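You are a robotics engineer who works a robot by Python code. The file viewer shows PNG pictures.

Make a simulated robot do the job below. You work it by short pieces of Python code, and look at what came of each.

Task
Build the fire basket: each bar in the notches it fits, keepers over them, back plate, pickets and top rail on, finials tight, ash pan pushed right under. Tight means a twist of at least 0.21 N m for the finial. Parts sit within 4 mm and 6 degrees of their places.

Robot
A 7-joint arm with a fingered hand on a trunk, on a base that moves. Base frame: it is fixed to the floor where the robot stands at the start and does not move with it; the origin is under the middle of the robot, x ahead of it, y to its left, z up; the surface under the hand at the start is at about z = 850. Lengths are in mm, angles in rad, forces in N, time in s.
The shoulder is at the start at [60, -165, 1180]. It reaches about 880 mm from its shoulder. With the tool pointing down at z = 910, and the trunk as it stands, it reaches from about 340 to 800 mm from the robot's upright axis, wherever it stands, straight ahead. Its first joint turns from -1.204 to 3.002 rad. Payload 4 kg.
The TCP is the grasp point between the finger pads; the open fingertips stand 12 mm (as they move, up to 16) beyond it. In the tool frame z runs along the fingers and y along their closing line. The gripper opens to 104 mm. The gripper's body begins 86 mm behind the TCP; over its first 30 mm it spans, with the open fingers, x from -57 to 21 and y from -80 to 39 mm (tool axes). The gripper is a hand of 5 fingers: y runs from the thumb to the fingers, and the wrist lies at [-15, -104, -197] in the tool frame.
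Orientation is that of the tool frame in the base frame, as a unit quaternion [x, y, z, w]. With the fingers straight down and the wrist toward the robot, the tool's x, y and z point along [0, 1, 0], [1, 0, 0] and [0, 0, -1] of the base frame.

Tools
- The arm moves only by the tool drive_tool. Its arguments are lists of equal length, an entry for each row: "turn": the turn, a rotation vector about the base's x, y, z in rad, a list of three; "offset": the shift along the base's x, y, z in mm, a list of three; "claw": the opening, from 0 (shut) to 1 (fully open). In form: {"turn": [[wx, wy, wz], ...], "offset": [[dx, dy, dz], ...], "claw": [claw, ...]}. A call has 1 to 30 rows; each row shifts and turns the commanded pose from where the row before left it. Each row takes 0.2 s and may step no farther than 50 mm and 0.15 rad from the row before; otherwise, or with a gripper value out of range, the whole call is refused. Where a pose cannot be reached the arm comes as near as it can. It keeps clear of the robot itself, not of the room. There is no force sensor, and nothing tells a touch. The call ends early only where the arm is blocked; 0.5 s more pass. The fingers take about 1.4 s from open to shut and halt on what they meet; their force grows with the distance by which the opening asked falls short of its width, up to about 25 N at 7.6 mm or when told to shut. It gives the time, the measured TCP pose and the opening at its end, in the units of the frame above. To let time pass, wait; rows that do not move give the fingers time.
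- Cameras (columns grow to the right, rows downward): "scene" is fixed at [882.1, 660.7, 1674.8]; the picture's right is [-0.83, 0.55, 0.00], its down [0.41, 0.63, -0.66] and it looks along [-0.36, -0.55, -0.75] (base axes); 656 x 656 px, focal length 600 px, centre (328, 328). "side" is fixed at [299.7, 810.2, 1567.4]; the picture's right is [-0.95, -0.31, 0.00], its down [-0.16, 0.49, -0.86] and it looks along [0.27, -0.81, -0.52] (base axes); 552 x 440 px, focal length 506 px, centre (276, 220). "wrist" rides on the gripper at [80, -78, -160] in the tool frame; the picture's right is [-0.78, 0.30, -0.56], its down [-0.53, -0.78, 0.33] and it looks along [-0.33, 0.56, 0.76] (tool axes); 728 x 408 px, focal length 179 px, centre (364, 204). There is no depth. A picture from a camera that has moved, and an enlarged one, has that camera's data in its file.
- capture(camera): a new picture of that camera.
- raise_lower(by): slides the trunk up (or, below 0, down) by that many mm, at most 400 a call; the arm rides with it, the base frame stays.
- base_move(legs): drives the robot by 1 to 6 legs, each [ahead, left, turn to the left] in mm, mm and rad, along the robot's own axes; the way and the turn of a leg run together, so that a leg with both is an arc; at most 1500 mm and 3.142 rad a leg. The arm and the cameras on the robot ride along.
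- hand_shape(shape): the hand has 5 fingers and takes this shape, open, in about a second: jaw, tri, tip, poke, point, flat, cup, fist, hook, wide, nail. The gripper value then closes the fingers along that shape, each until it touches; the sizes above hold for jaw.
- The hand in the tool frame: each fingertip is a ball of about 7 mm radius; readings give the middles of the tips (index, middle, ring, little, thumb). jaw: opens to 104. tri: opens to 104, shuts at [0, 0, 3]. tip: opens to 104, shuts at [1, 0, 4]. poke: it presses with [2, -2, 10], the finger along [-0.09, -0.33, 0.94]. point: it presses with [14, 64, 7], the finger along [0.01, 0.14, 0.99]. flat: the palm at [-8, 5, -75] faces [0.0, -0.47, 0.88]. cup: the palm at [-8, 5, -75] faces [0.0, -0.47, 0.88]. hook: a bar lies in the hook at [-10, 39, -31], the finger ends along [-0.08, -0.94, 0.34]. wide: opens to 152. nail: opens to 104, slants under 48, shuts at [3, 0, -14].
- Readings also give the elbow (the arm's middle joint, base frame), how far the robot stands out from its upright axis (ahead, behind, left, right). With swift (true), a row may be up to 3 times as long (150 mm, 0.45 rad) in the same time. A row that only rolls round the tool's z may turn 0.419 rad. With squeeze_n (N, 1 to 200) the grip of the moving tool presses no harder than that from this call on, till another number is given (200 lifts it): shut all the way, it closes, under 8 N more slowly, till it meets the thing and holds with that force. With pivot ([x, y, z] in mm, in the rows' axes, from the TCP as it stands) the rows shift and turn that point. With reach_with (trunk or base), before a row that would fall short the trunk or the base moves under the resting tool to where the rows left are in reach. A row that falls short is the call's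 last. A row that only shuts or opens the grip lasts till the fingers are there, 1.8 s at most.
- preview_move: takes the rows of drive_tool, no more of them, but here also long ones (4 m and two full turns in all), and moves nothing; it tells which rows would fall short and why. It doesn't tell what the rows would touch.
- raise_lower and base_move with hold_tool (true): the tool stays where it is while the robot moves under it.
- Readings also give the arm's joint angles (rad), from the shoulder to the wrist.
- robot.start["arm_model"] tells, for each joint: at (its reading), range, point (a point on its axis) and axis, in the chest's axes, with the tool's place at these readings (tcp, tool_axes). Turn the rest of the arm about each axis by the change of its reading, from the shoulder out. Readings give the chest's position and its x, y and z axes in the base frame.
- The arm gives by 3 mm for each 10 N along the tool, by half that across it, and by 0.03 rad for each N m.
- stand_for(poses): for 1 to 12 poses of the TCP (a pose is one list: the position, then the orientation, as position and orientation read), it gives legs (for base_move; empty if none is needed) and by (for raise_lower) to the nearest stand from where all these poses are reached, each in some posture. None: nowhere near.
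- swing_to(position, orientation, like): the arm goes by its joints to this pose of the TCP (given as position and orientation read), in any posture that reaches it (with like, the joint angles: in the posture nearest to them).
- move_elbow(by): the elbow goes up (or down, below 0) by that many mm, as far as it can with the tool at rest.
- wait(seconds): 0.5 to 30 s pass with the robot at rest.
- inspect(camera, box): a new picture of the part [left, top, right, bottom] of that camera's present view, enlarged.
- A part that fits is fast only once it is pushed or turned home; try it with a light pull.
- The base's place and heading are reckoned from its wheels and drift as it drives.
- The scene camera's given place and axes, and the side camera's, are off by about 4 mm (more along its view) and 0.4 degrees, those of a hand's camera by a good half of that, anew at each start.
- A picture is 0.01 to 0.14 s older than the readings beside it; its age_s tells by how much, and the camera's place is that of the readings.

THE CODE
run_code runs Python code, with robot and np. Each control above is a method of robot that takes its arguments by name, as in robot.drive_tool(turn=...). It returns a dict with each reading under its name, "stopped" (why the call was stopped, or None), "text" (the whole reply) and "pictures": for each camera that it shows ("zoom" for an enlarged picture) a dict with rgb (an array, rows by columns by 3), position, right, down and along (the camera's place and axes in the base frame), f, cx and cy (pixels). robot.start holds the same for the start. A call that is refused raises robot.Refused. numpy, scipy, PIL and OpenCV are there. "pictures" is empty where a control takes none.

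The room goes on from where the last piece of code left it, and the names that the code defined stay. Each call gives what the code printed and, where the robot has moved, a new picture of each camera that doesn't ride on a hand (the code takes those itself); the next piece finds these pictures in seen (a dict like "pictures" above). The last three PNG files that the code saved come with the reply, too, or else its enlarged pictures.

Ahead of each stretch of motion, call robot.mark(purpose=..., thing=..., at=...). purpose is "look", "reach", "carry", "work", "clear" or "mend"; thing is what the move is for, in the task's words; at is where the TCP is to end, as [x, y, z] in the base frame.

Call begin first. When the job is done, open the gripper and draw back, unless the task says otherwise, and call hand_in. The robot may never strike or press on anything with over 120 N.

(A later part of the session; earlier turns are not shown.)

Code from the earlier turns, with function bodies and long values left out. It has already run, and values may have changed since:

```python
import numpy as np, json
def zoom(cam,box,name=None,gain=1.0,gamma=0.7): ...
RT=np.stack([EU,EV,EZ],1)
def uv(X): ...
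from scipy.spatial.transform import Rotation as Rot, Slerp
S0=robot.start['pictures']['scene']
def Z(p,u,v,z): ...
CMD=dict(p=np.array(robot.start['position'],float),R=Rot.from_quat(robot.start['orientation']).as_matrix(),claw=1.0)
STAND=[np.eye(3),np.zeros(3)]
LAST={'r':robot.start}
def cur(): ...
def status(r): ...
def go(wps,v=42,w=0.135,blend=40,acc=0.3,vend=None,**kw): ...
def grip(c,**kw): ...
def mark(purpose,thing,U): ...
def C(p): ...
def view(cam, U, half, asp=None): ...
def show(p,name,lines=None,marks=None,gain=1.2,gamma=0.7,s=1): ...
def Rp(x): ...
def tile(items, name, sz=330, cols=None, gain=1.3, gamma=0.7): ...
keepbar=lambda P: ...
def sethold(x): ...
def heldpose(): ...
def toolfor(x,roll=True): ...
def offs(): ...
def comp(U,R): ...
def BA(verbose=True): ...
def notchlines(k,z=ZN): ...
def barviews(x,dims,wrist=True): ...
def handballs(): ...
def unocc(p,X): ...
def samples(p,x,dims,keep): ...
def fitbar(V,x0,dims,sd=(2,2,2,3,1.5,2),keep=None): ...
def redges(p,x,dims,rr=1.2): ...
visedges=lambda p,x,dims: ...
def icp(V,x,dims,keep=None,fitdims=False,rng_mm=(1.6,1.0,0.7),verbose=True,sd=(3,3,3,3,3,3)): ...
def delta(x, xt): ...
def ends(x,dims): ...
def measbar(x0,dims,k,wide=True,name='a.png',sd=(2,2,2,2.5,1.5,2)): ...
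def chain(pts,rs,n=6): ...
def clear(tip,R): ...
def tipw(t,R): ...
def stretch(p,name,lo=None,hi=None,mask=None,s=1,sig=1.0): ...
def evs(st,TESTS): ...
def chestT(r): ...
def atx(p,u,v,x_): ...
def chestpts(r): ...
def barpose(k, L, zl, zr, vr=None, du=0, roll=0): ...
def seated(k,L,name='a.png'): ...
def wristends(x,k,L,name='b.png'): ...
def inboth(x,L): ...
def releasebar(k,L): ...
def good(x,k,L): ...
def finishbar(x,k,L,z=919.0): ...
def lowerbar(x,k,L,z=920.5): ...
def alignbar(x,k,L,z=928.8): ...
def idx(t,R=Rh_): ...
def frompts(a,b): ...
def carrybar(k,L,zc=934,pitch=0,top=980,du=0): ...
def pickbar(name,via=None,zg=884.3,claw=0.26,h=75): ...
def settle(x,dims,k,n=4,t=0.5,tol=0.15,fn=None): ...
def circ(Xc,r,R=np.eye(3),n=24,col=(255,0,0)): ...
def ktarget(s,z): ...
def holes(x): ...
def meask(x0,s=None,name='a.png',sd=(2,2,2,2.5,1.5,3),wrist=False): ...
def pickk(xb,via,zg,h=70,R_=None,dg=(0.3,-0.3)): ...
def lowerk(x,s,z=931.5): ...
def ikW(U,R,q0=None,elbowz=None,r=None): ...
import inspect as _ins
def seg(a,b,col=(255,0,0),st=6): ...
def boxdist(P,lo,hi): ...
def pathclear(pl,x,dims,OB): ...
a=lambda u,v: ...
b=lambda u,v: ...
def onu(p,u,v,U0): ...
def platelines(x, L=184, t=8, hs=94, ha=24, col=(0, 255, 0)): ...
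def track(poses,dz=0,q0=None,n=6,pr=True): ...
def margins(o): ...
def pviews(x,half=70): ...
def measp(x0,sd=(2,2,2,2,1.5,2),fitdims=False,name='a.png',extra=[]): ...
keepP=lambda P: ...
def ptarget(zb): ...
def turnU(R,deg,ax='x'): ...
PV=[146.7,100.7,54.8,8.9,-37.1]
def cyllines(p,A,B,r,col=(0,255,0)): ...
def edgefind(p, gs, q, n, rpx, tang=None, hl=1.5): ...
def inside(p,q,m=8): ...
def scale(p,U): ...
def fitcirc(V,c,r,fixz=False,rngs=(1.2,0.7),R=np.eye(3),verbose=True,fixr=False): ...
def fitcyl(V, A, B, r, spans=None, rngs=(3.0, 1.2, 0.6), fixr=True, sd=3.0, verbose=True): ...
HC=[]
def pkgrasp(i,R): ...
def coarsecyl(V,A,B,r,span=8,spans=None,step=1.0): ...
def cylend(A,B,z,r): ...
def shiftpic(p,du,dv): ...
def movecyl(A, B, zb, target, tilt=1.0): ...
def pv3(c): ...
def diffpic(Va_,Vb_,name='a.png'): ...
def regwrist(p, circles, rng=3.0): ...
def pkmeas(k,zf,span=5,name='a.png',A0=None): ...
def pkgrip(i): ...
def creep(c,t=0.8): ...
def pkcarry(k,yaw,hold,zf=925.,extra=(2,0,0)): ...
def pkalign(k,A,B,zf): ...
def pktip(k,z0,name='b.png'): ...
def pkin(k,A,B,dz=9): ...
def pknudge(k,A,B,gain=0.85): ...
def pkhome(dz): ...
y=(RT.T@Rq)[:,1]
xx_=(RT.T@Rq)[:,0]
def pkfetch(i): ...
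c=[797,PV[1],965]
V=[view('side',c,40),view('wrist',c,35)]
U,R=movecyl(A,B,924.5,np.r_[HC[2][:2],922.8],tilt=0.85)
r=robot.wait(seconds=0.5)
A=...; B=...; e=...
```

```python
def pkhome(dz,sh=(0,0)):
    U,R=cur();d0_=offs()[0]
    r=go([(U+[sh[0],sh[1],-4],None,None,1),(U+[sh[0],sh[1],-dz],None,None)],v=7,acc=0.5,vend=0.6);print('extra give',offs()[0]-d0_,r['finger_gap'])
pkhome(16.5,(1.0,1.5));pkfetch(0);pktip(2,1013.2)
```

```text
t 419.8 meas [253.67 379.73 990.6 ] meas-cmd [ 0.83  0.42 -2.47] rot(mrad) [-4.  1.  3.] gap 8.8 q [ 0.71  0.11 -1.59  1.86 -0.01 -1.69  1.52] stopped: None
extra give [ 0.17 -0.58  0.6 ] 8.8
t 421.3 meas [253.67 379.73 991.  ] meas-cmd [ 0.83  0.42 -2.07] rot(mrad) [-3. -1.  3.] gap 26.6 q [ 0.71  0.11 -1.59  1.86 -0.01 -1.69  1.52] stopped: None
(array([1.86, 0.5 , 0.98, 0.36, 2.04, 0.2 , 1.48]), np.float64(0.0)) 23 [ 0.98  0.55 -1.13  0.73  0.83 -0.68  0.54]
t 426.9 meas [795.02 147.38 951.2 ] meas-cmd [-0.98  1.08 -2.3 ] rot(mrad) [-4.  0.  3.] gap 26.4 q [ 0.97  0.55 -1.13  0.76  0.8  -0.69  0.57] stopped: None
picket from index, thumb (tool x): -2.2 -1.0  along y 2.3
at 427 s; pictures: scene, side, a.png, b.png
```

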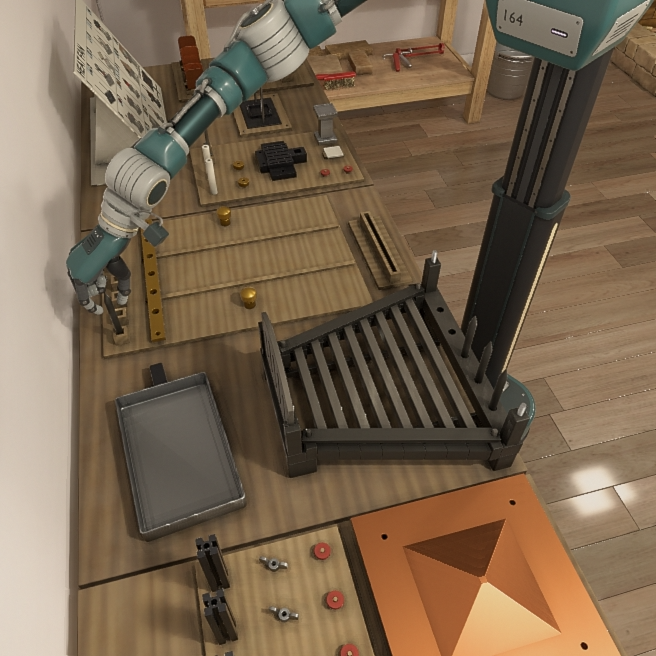

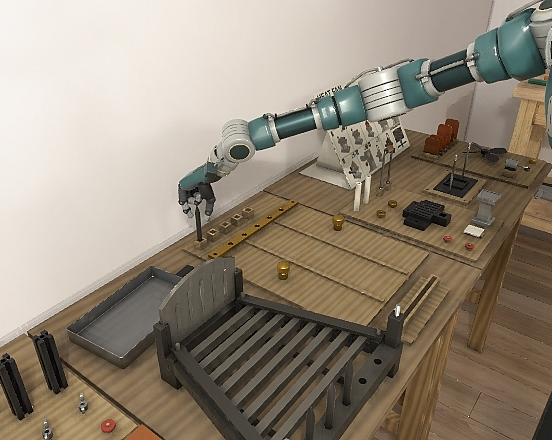

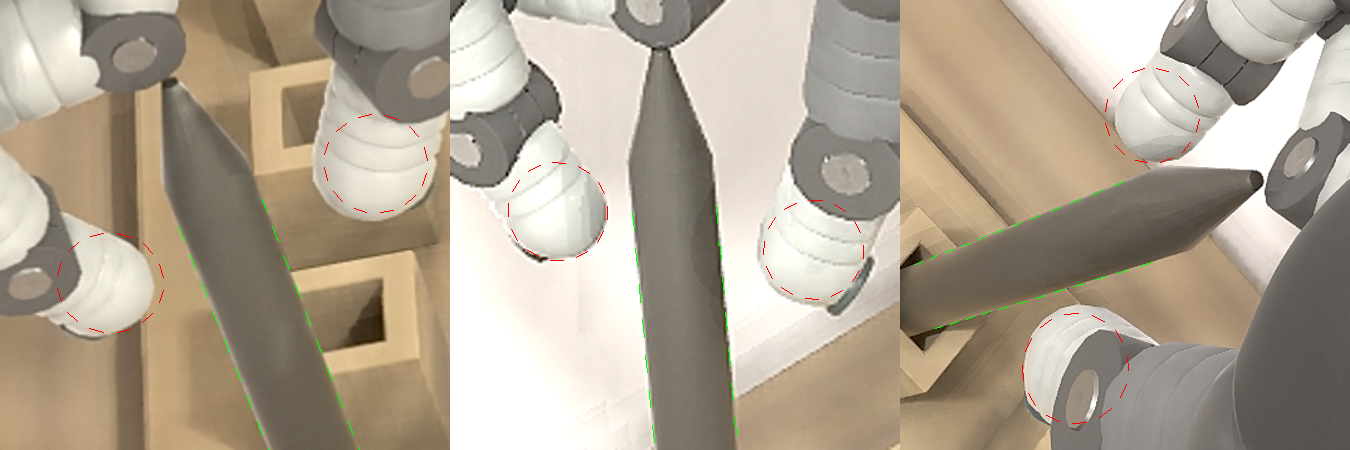

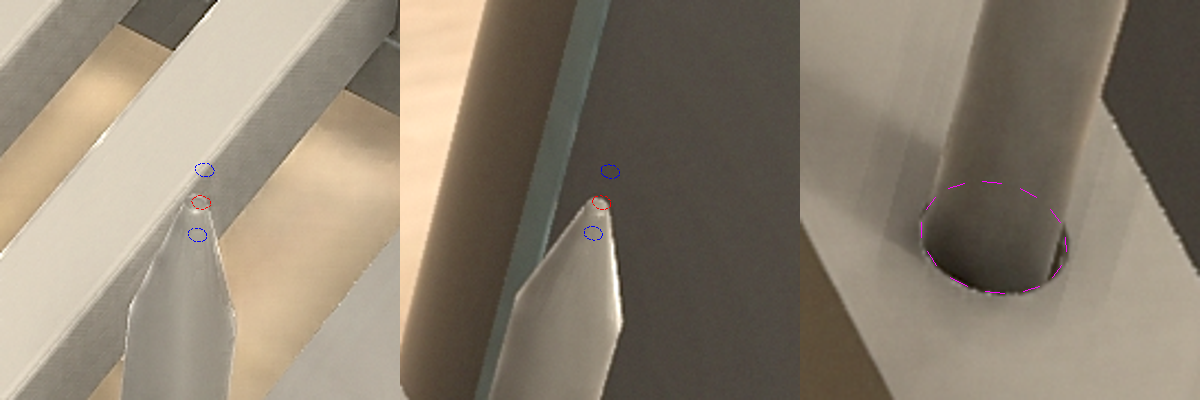

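```python
U,R=cur()
r=go([(U-0.8*xx_+1.0*y,None,0.2)],v=2,acc=1,vend=1)
pkgrip(0);d=creep(np.array([797.3,PV[0]+0.5,986]),0.6)
c=[797,PV[0],965];V=[view('side',c,40),view('wrist',c,35)];tile([(p,c,32,circ(np.array([797,PV[0],988.2]),1)) for p in V],'c.png',sz=450,cols=2,gain=1.2)
```

```text
t 427.9 meas [796.35 145.93 951.7 ] meas-cmd [-0.85  0.08 -1.8 ] rot(mrad) [-4.  0.  3.] gap 19.7 q [ 0.97  0.55 -1.13  0.76  0.8  -0.69  0.56] stopped: None
t 429.2 meas [796.41 146.05 951.5 ] meas-cmd [-0.79  0.2  -2.  ] rot(mrad) [-2.  1.  3.] gap 6.6 q [ 0.97  0.55 -1.13  0.76  0.8  -0.69  0.56] stopped: None
t 430.8 meas [796.19 146.4  963.1 ] meas-cmd [-1.01  0.55 -2.4 ] rot(mrad) [-4.  0.  4.] gap 5.3 q [ 0.98  0.58 -1.13  0.81  0.79 -0.72  0.58] stopped: None
5.3 [0.4, 10.0, 4.1] [0.3, -11.5, 3.5]
point moved mm [ 0.   -0.39] match 0.94 5.3 [0.4, 10.0, 4.1] [0.3, -11.5, 3.5]
at 431 s; pictures: scene, side, c.png
```

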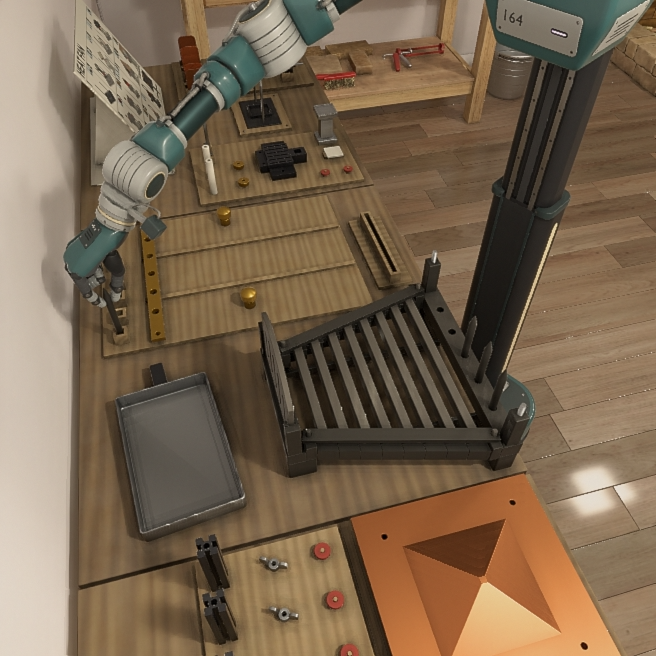

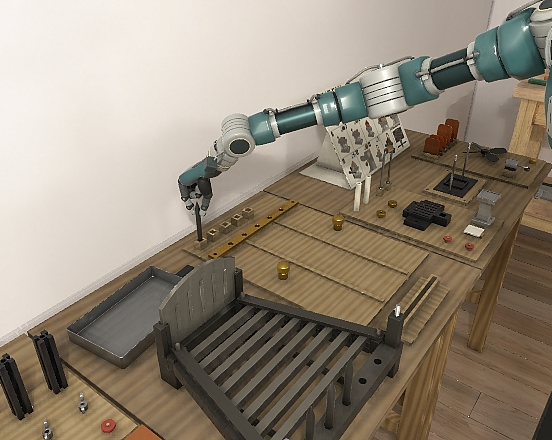

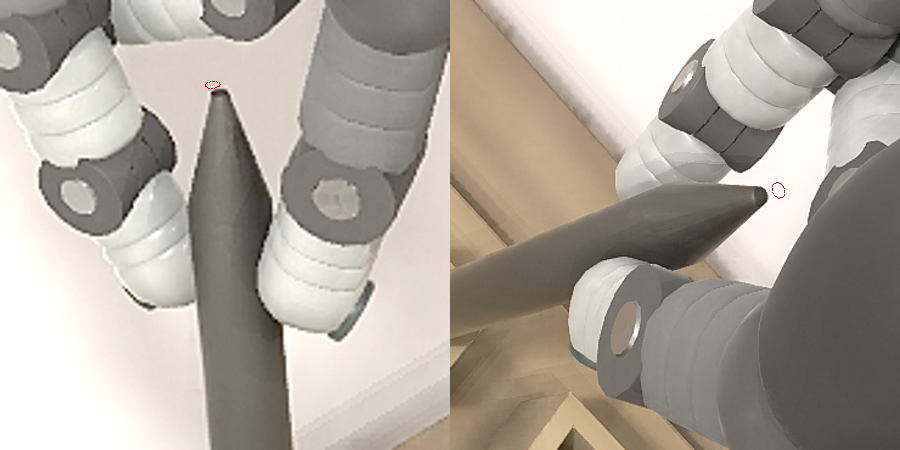

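```python
src=_ins.getsource(pkcarry).replace("min(T_[1]-20,290)","min(T_[1]-60,290)").replace("U[1]+15","U[1]+5");exec(src)
pkcarry(1,38,np.array([0.5,-0.7,94.0]),zf=924.5,extra=(0.5,0.5,0))
A,B=pkmeas(1,924.5,span=7)
```

```text
(array([1.83, 0.63, 1.05, 0.34, 2.05, 0.22, 1.59]), np.float64(0.0)) 25 [ 0.67  0.23 -1.51  2.08  0.05 -1.77  1.42]
25 rows {'FRpost': (76.0, 18), 'BRpost': (54.4, 10), 'fin': (64.1, 8), 'frame': (0.0, 21), 'plate': (67.0, 10)}
t 437.3 meas [ 253.59  329.7  1017.8 ] meas-cmd [-0.07  2.02 -2.3 ] rot(mrad) [-2. -1. -1.] gap 5.9 q [ 0.7   0.23 -1.54  2.08  0.07 -1.77  1.45] stopped: None
5.9 [0.4, 10.0, 4.1] [0.7, -12.5, 2.8]
coarse 3.97 of 4
cyl [251.26 328.26 929.5 ] [251.97 327.95 994.5 ] r 5.67 n 48 med 0.46 out 3
foot - hole [-1.99 -0.16  4.67] tilt deg [ 0.62 -0.27]
at 438 s; pictures: scene, side, a.png
```

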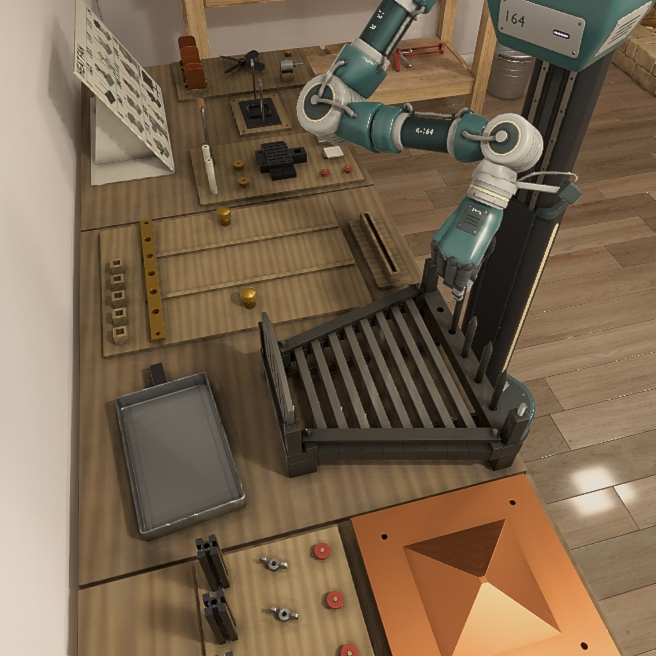

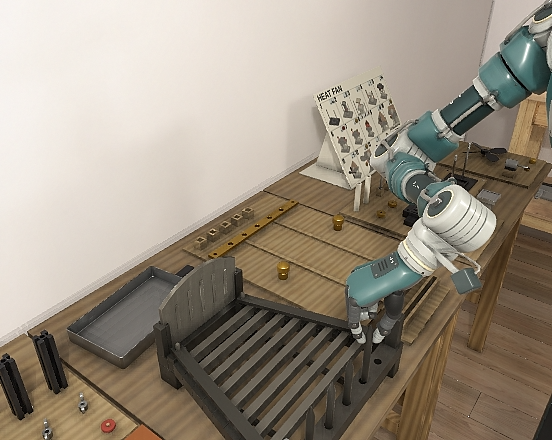

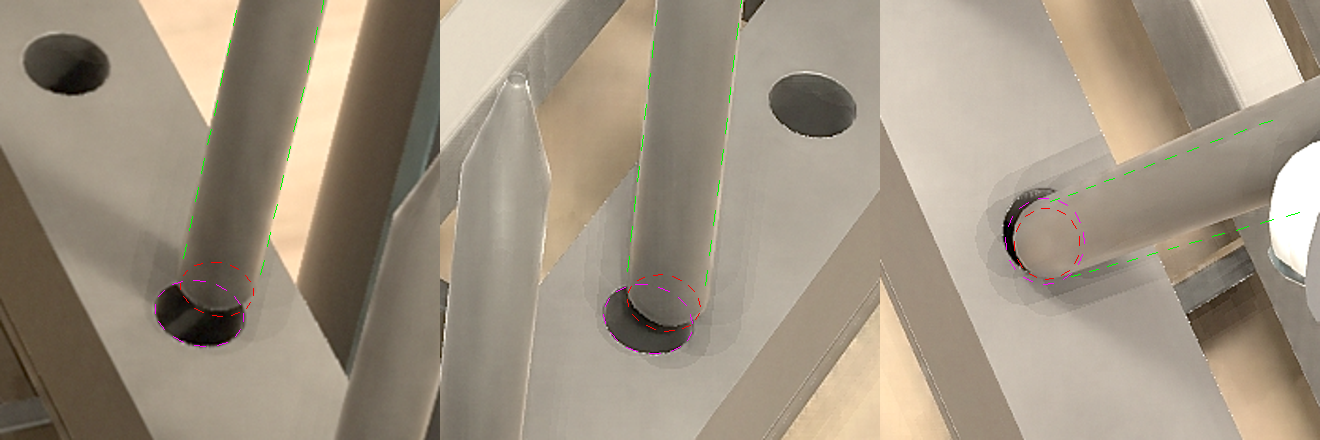

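```python
def pkfinish(k,A,B,zf,tilt=0.0):
    U,R=movecyl(A,B,zf,np.r_[HC[k][:2],922.6],tilt=tilt);U0=cur()[0];U[:2]=U0[:2]+(U[:2]-U0[:2])*(0.9 if tilt==0 else 1)
    r=go([(U,R,None)],v=2,w=0.02,acc=0.5,vend=1);r=robot.wait(seconds=0.5);LAST['r']=r
    A,B=pkmeas(k,922.6,span=3);e=np.linalg.norm((HC[k]-cylend(A,B,922.5,5)[1])[:2])
    if e>0.9:
        A,B=pknudge(k,A,B);e=np.linalg.norm((HC[k]-cylend(A,B,922.5,5)[1])[:2])
    if e<0.9: pkin(k,A,B)
    return A,B
A,B=pkfinish(1,A,B,925.6)
```

```text
t 438.7 meas [ 256.34  329.04 1015.5 ] meas-cmd [ 0.91  1.21 -1.6 ] rot(mrad) [-2.  1. -1.] gap 5.9 q [ 0.7   0.23 -1.54  2.07  0.07 -1.76  1.45] stopped: None
coarse 3.96 of 4
cyl [253.85 327.05 927.6 ] [254.42 326.62 992.6 ] r 5.69 n 49 med 0.39 out 5
foot - hole [ 0.61 -1.37  2.77] tilt deg [ 0.5  -0.37]
t 440.1 meas [ 255.8   328.44 1015.9 ] meas-cmd [ 0.89 -0.55 -1.2 ] rot(mrad) [-2.  1. -1.] gap 5.9 q [ 0.7   0.23 -1.54  2.07  0.07 -1.76  1.45] stopped: None
coarse 3.97 of 4
cyl [252.76 328.96 927.3 ] [253.51 328.62 992.3 ] r 5.68 n 47 med 0.38 out 4
foot - hole [-0.49  0.54  2.47] tilt deg [ 0.66 -0.3 ]
t 441.9 meas [ 255.52  328.98 1006.2 ] meas-cmd [ 0.11  0.53 -1.9 ] rot(mrad) [-2. -1. -1.] gap 5.9 q [ 0.69  0.24 -1.55  2.05  0.06 -1.73  1.45] stopped: None
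extra give [-0.77  1.08 -0.7 ] 5.9
at 442 s; pictures: scene, side, a.png, b.png
```

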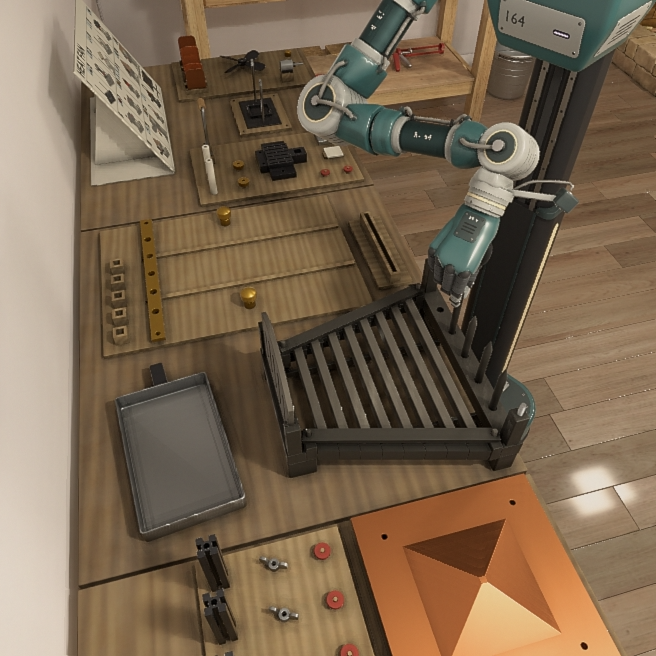

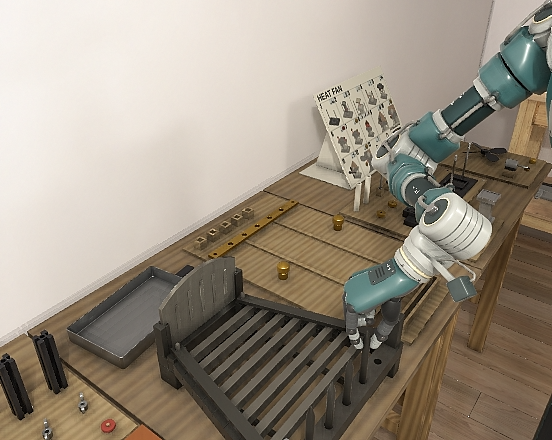

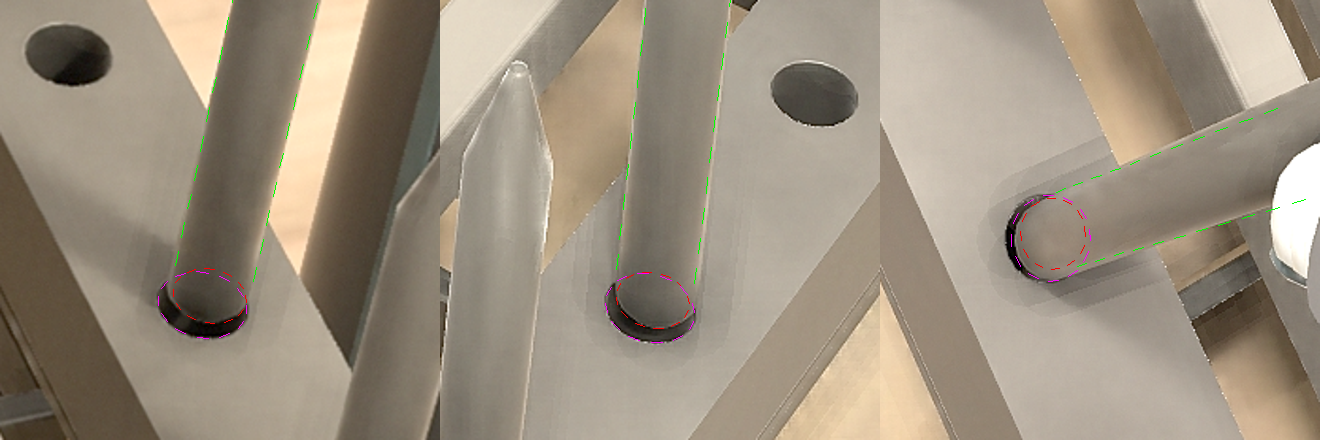

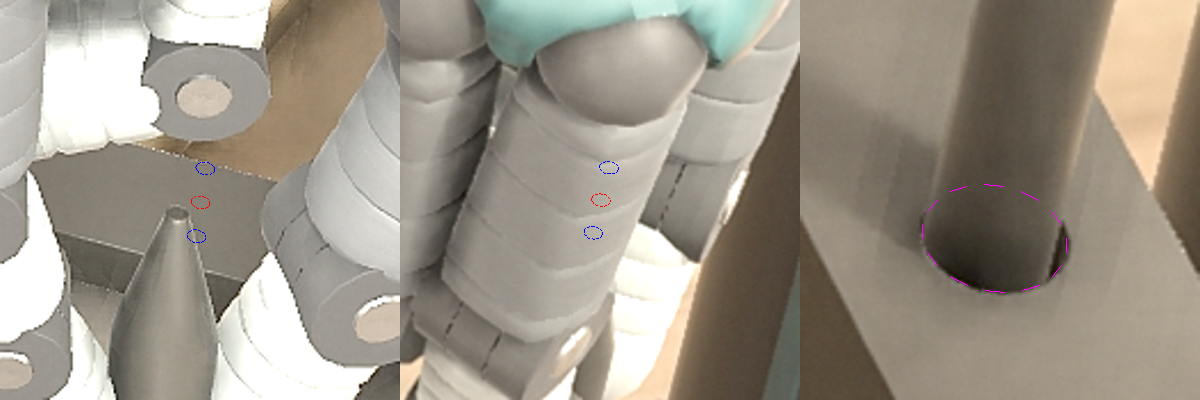

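```python
pkhome(16,(-1.3,-0.7))
U,R=cur();mark('clear','picket',U+[0,0,55])
r=grip(0.24)
r=go([(U+[0,0,55],None,None)],vend=1)
pktip(1,1013.2)
p=zoom('side',[372,220,552,440]);show(p,'a.png',gain=1.6,s=1.8)
pw=robot.capture(camera='wrist')['pictures']['wrist'];show(pw,'c.png',gain=1.3,s=1.9)
print(r['text'])
```

```text
t 443.1 meas [254.35 327.11 989.4 ] meas-cmd [ 0.25 -0.64 -2.7 ] rot(mrad) [-2.  1. -1.] gap 4.0 q [ 0.67  0.24 -1.57  2.02  0.03 -1.7   1.46] stopped: None
extra give [ 0.13 -1.17 -0.8 ] 4.0
t 444.6 meas [254.76 327.14 989.2 ] meas-cmd [ 0.66 -0.61 -2.9 ] rot(mrad) [-2.  1. -1.] gap 27.4 q [ 0.67  0.24 -1.57  2.02  0.03 -1.69  1.46] stopped: None
t 446.0 meas [ 253.46  329.45 1046.  ] meas-cmd [-0.64  1.7  -1.1 ] rot(mrad) [-2.  1. -1.] gap 27.0 q [ 0.73  0.21 -1.5   2.13  0.11 -1.84  1.42] stopped: None
clock: 446.0
position: [345.1, 231.7, 1046.0]
orientation: [0.578, 0.816, -0.001, 0.0]
finger_gap: 27.0
shape: tip
fingertips: [[0.2, 20.2, 3.9], [-8.7, -4.5, -49.1], [-24.6, -7.4, -55.1], [-36.1, -9.8, -62.2], [-0.2, -20.3, 2.7]]
joint angles: [0.726, 0.213, -1.497, 2.128, 0.108, -1.836, 1.424]
elbow: [353.8, -110.4, 1163.3]
joints allow a turn about the tool's z of: [0.175, -4.712]
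trunk travel left (down, up): [-908.0, 2.0]
robot x, y, heading: [30.1, 48.3, 0.199]
stands out: [389.0, 240.0, 240.0, 283.0]
chest position: [34.0, 45.5, 1413.2]
chest axes: [[0.9803, 0.1975, -0.0019], [-0.1975, 0.9803, 0.001], [0.002, -0.0006, 1.0]]
at 446 s; pictures: scene, side, b.png, a.png, c.png
```

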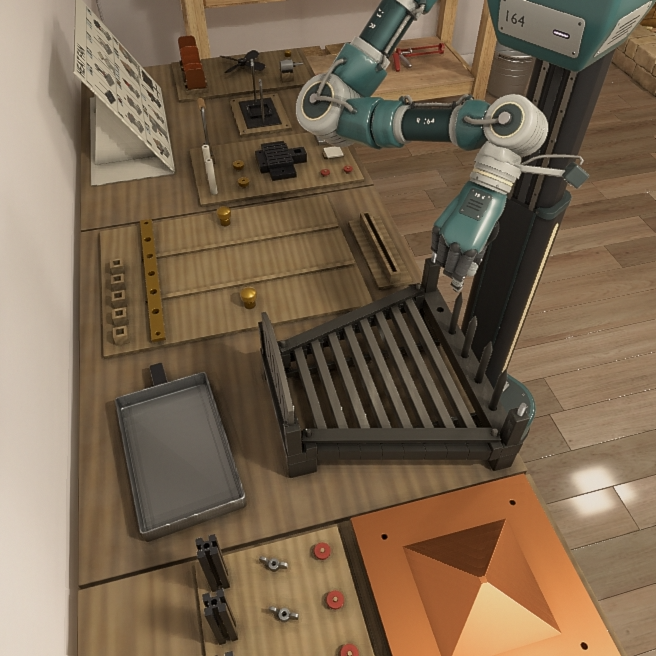

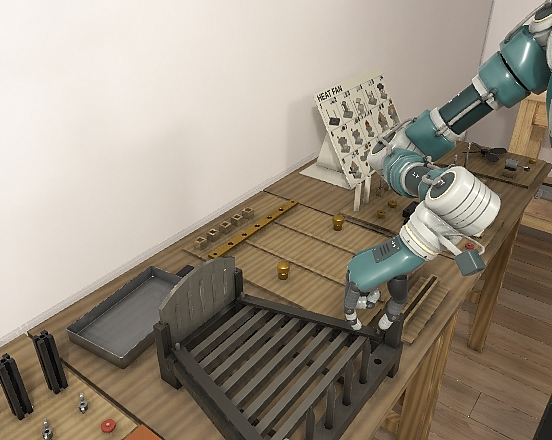

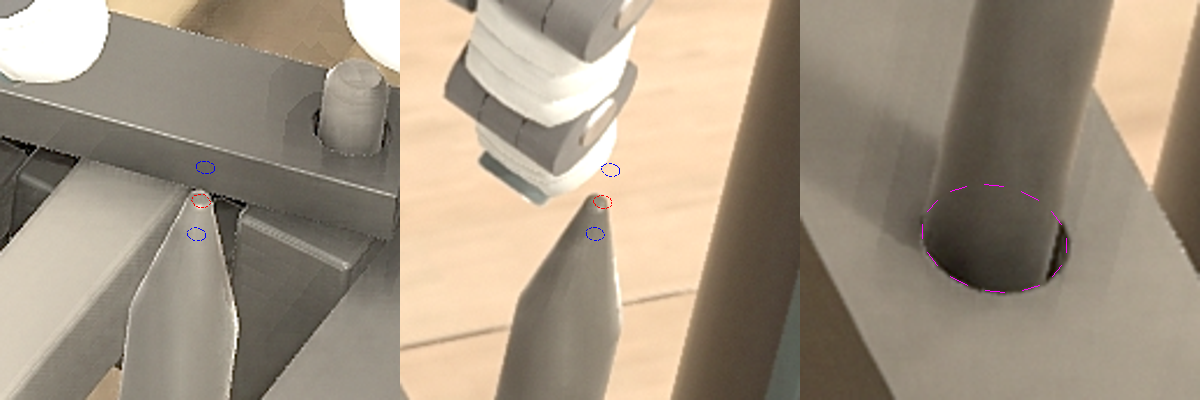

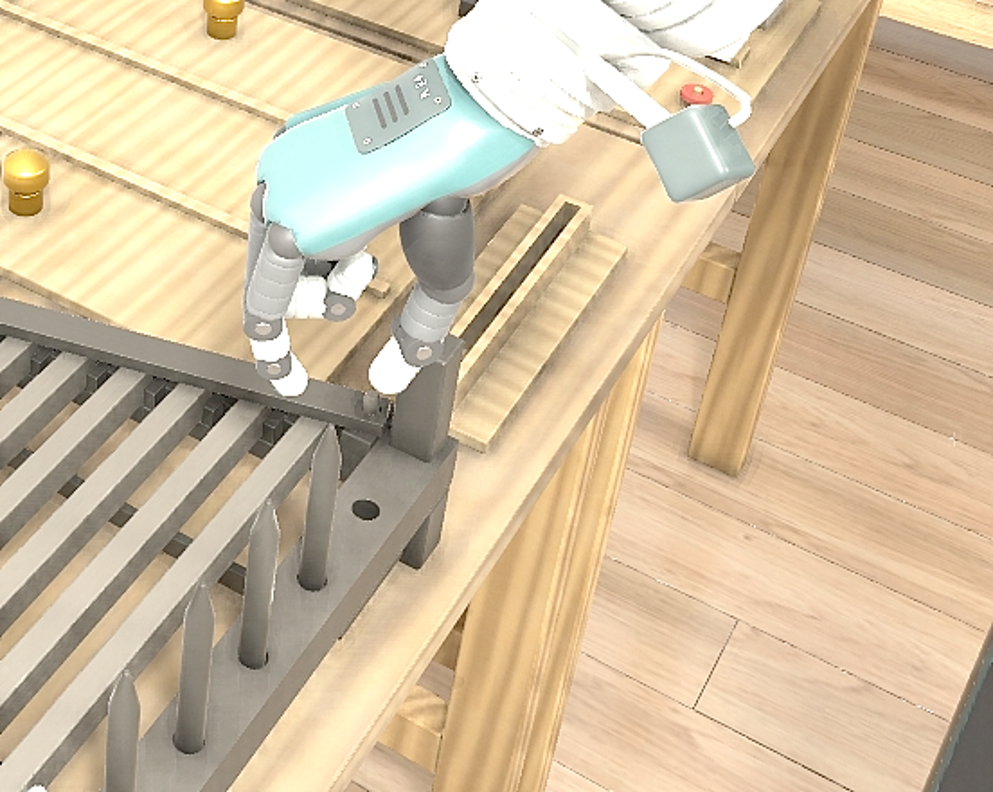

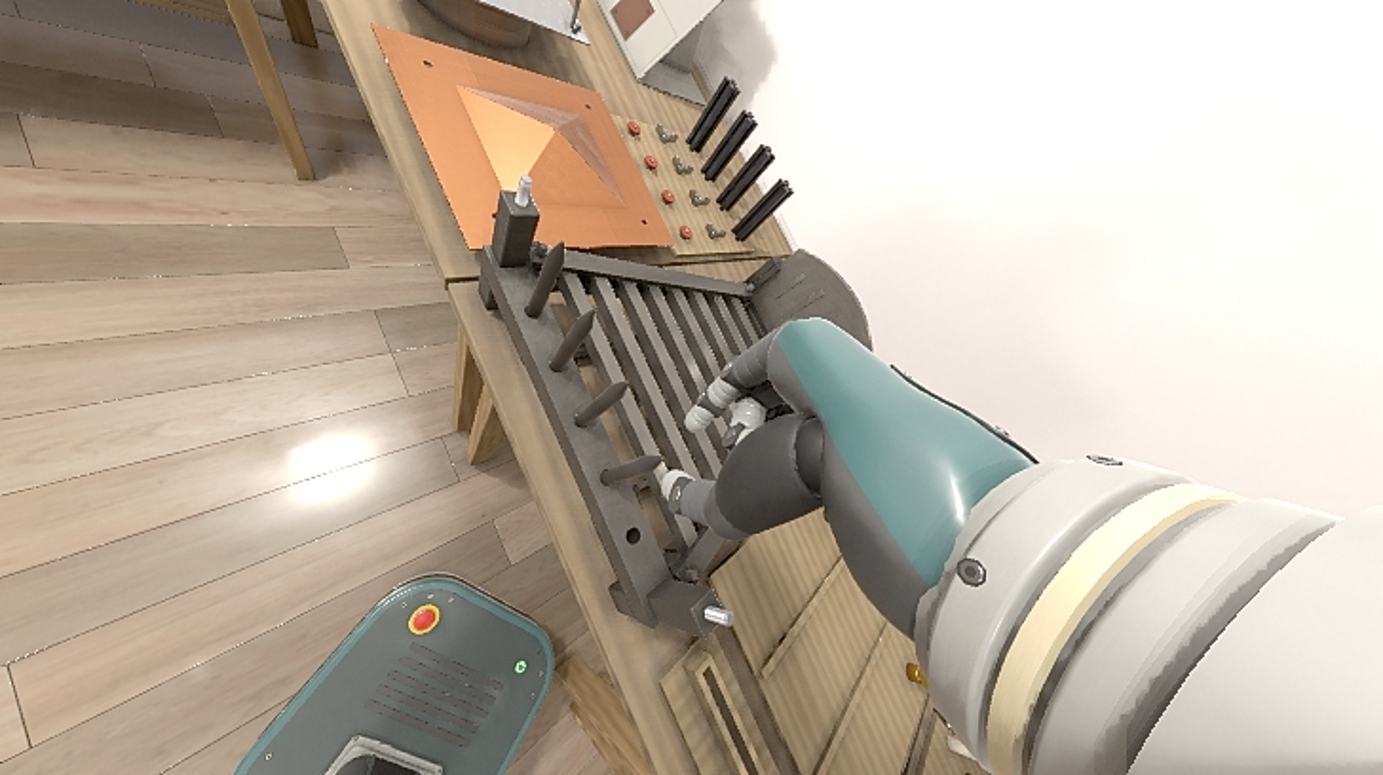

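```python
pwc=C(pw);pz=C(p)
print('left leg feet',Z(pw,472/1.9,465/1.9,0),Z(pw,456/1.9,432/1.9,0),'next',Z(pw,298/1.9,180/1.9,0),Z(pw,314/1.9,179/1.9,0))
print('far leg foot',Z(p,737/1.8,477/1.8,0),Z(p,689/1.8,457/1.8,0))
print('bricks',Z(S0,625,62,0),Z(S0,655,95,0),'bucket',Z(S0,510,103,0))
for z in (150,200,250): print('base corner',z,Z(pw,430/1.9,577/1.9,z),Z(pw,550/1.9,660/1.9,z))
def rect(c,h,z,hw=240,col=(255,0,0)):
    Rr=Rot.from_euler('z',h,degrees=True).as_matrix();P=[np.r_[c,z]+Rr@[a*hw,b*hw,0] for a,b in((1,1),(1,-1),(-1,-1),(-1,1))]
    return sum([seg(P[i],P[(i+1)%4],col,20) for i in range(4)],[])
L=rect([-260,185],0,0)+rect([13,55],30,0,col=(0,255,0))
sc=C(robot.capture(camera='scene')['pictures']['scene']);show(sc,'a.png',L,s=1.5)
show(pwc,'b.png',L,s=1.8)
sd_=C(robot.capture(camera='side')['pictures']['side']);show(sd_,'c.png',L+seg([240,-135,0],[240,-135,800],(0,0,255),20)+seg([240,-185,0],[240,-185,800],(0,0,255),20),s=1.8)
```

```text
left leg feet [260.27 491.97   0.  ] [255.23 600.82   0.  ] next [ 137.2  1458.26    0.  ] [ 171.94 1465.95    0.  ]
far leg foot [ 255.41 -865.74    0.  ] [ 310.65 -863.71    0.  ]
bricks [-2079.18 -2133.53     0.  ] [-2008.26 -1730.32     0.  ] bucket [-1172.56 -1859.08     0.  ]
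base corner 150 [ 93.02 271.49 150.  ] [239.16 -44.76 150.  ]
base corner 200 [ 95.38 274.99 200.  ] [234.56 -26.19 200.  ]
base corner 250 [ 97.74 278.49 250.  ] [229.96  -7.63 250.  ]
at 446 s; pictures: a.png, b.png, c.png
```

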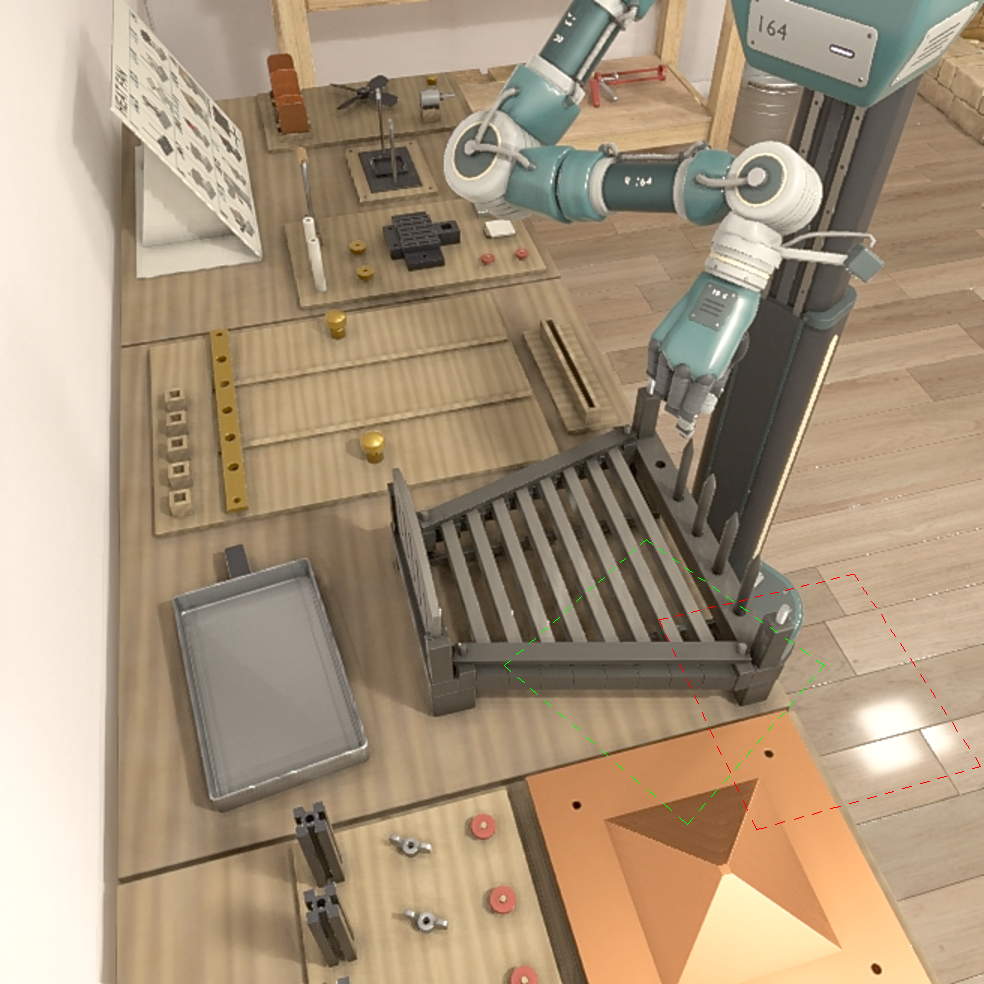

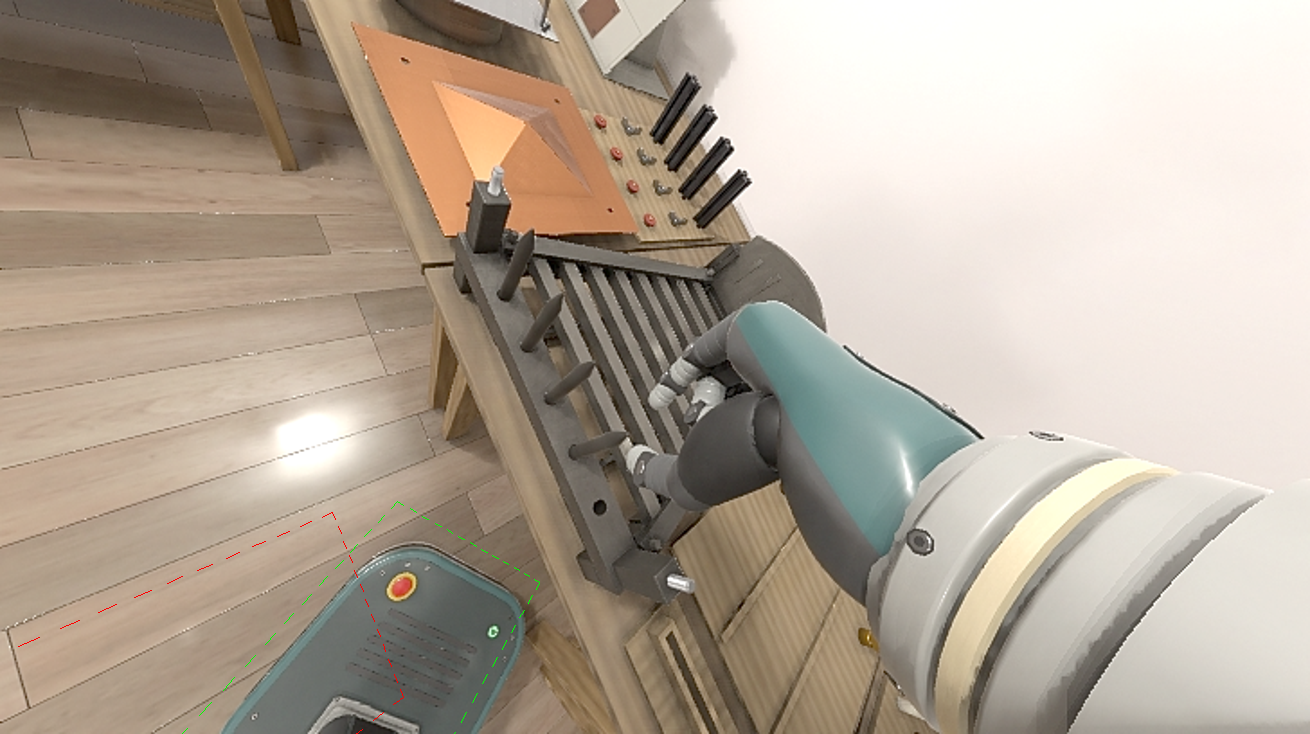

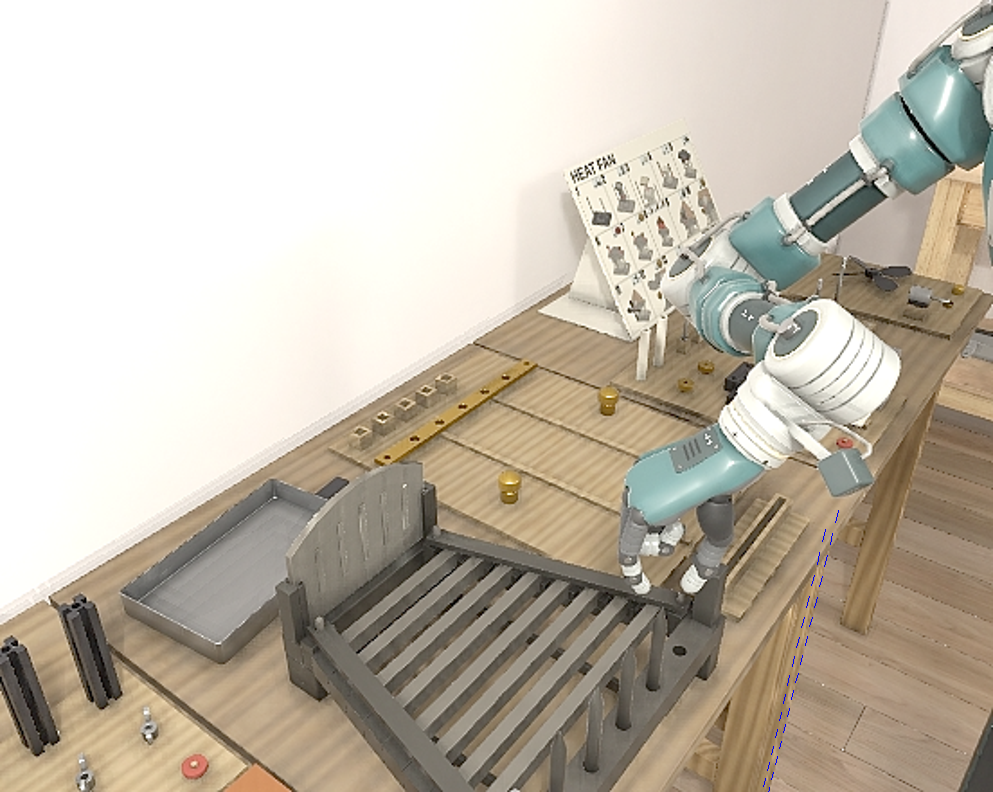

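```python
def basepose(r=None):
    b=np.array((r or LAST['r'])['robot x, y, heading']);U=uv(STAND[0]@np.r_[b[:2],0]+STAND[1])
    return np.r_[U[:2],np.degrees(b[2]+np.arctan2(STAND[0][1,0],STAND[0][0,0])-np.arctan2(RT[1,0],RT[0,0]))]
def legto(tu,tv,th,frm=None):
    b=basepose() if frm is None else np.array(frm,float);t=np.radians(th-b[2]);a=np.radians(b[2])+t/2
    d=np.array([tu-b[0],tv-b[1]]);k=1 if abs(t)<1e-6 else (t/2)/np.sin(t/2)
    return [float(k*(d[0]*np.cos(a)+d[1]*np.sin(a))),float(k*(-d[0]*np.sin(a)+d[1]*np.cos(a))),float(t)]
def basego(legs,**kw):
    b0=np.array(LAST['r']['robot x, y, heading']);r=robot.base_move(legs=legs,**kw);LAST['r']=r;b1=np.array(r['robot x, y, heading'])
    if not kw.get('hold_tool'):
        D=Rot.from_euler('z',b1[2]-b0[2]).as_matrix();CMD['p']=D@(CMD['p']-np.r_[b0[:2],0])+np.r_[b1[:2],0];CMD['R']=D@CMD['R']
    print('base',basepose(),'stopped',r['stopped']);status(r);return r
def trunk(by,**kw):
    t0_=LAST['r']['trunk travel left (down, up)'][0];r=robot.raise_lower(by=by,**kw);LAST['r']=r;d=t0_-r['trunk travel left (down, up)'][0]
    if not kw.get('hold_tool'): CMD['p']=CMD['p']+[0,0,d]
    print('trunk moved',d,'chest',r['chest position'],'stopped',r['stopped']);status(r);return r
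print(basepose(),legto(-260,185,0))
mark('mend','fallen picket',[85,300,300])
r=basego([legto(-260,185,0)])
print(r['stands out'])
pw=robot.capture(camera='wrist')['pictures']['wrist'];show(pw,'c.png',gain=1.3,s=1.9)
```

```text
[13.17 55.37 29.95] [-233.0374408066991, 198.06898640304843, -0.5227585762449481]
base [-259.61  183.02    0.67] stopped None
t 448.6 meas [  80.95  303.52 1044.1 ] meas-cmd [-2.81  0.74 -3.  ] rot(mrad) [-2.  1.  0.] gap 27.0 q [ 0.72  0.21 -1.5   2.13  0.11 -1.84  1.42] stopped: None
[388.0, 240.0, 240.0, 282.0]
at 449 s; pictures: scene, side, c.png
```

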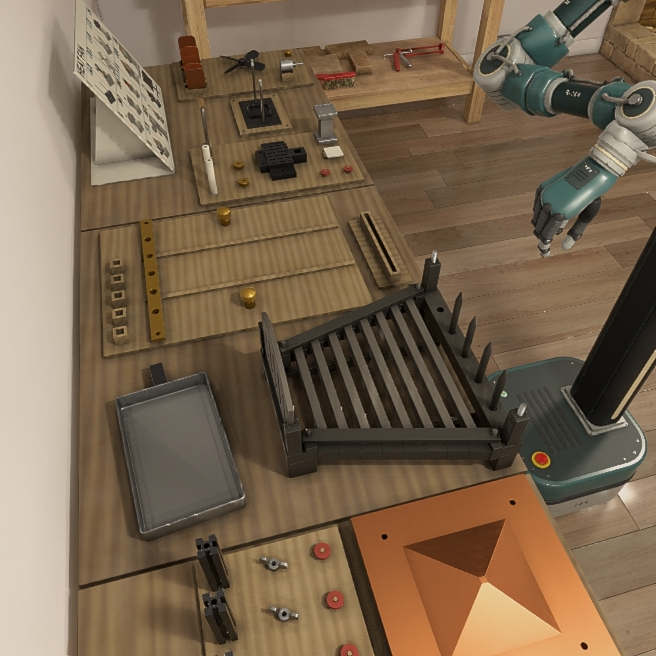

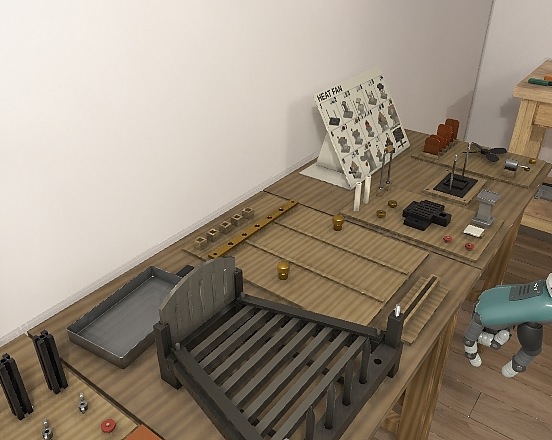

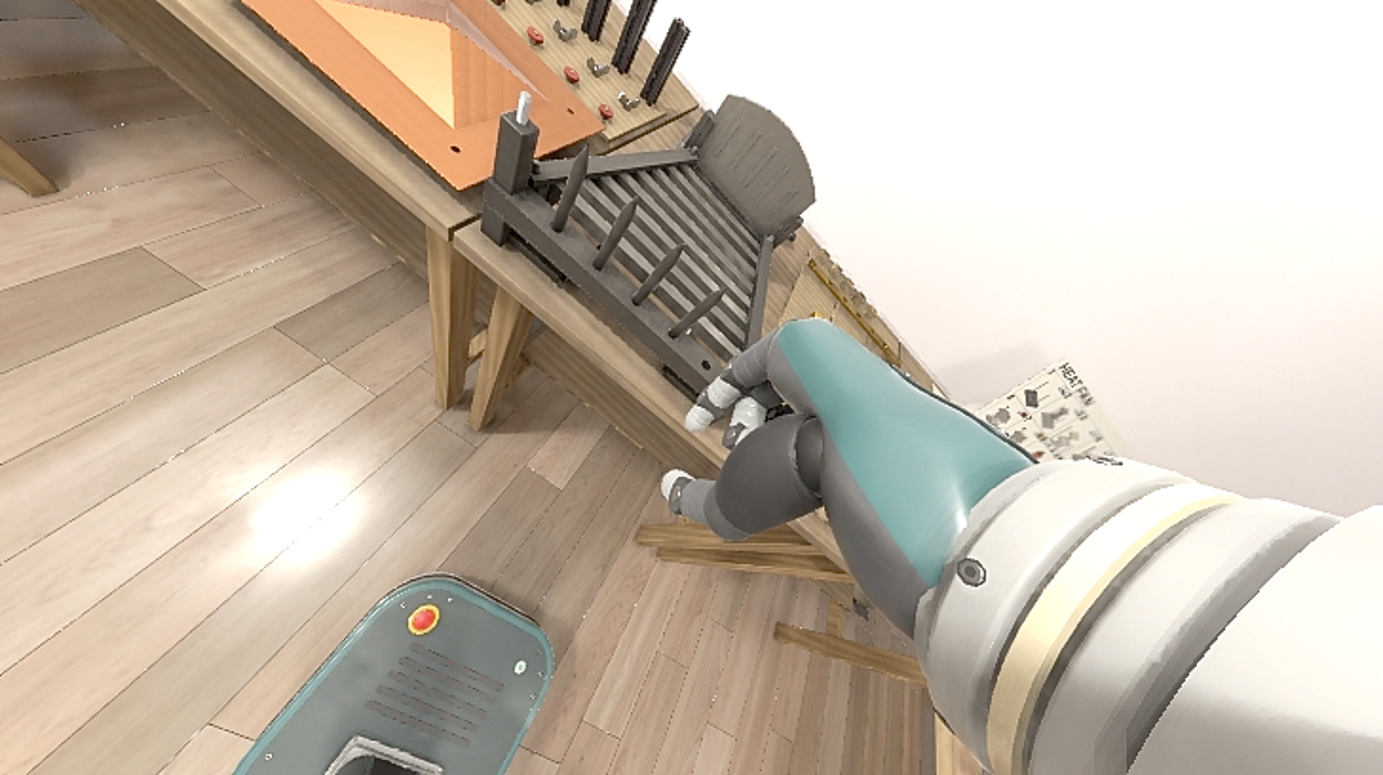

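```python
mark('look','fallen picket',[81,303,345])
r=trunk(-400);
pw1=robot.capture(camera='wrist')['pictures']['wrist'];show(pw1,'b.png',gain=1.6,s=1.9)
r=trunk(-300)
pw2=robot.capture(camera='wrist')['pictures']['wrist'];show(pw2,'c.png',gain=1.6,s=1.9)
```

```text
trunk moved -400.0 chest [-188.6, 254.2, 1014.2] stopped None
t 454.0 meas [ 81.32 305.23 646.3 ] meas-cmd [-2.43  2.45 -0.8 ] rot(mrad) [-2.  1.  0.] gap 27.0 q [ 0.73  0.21 -1.5   2.13  0.11 -1.83  1.42] stopped: None
trunk moved -300.0 chest [-187.8, 254.7, 713.7] stopped None
t 458.3 meas [ 80.82 304.85 344.8 ] meas-cmd [-2.94  2.07 -2.3 ] rot(mrad) [-2.  1.  0.] gap 27.0 q [ 0.73  0.21 -1.5   2.12  0.11 -1.84  1.42] stopped: None
at 458 s; pictures: scene, side, b.png, c.png
```

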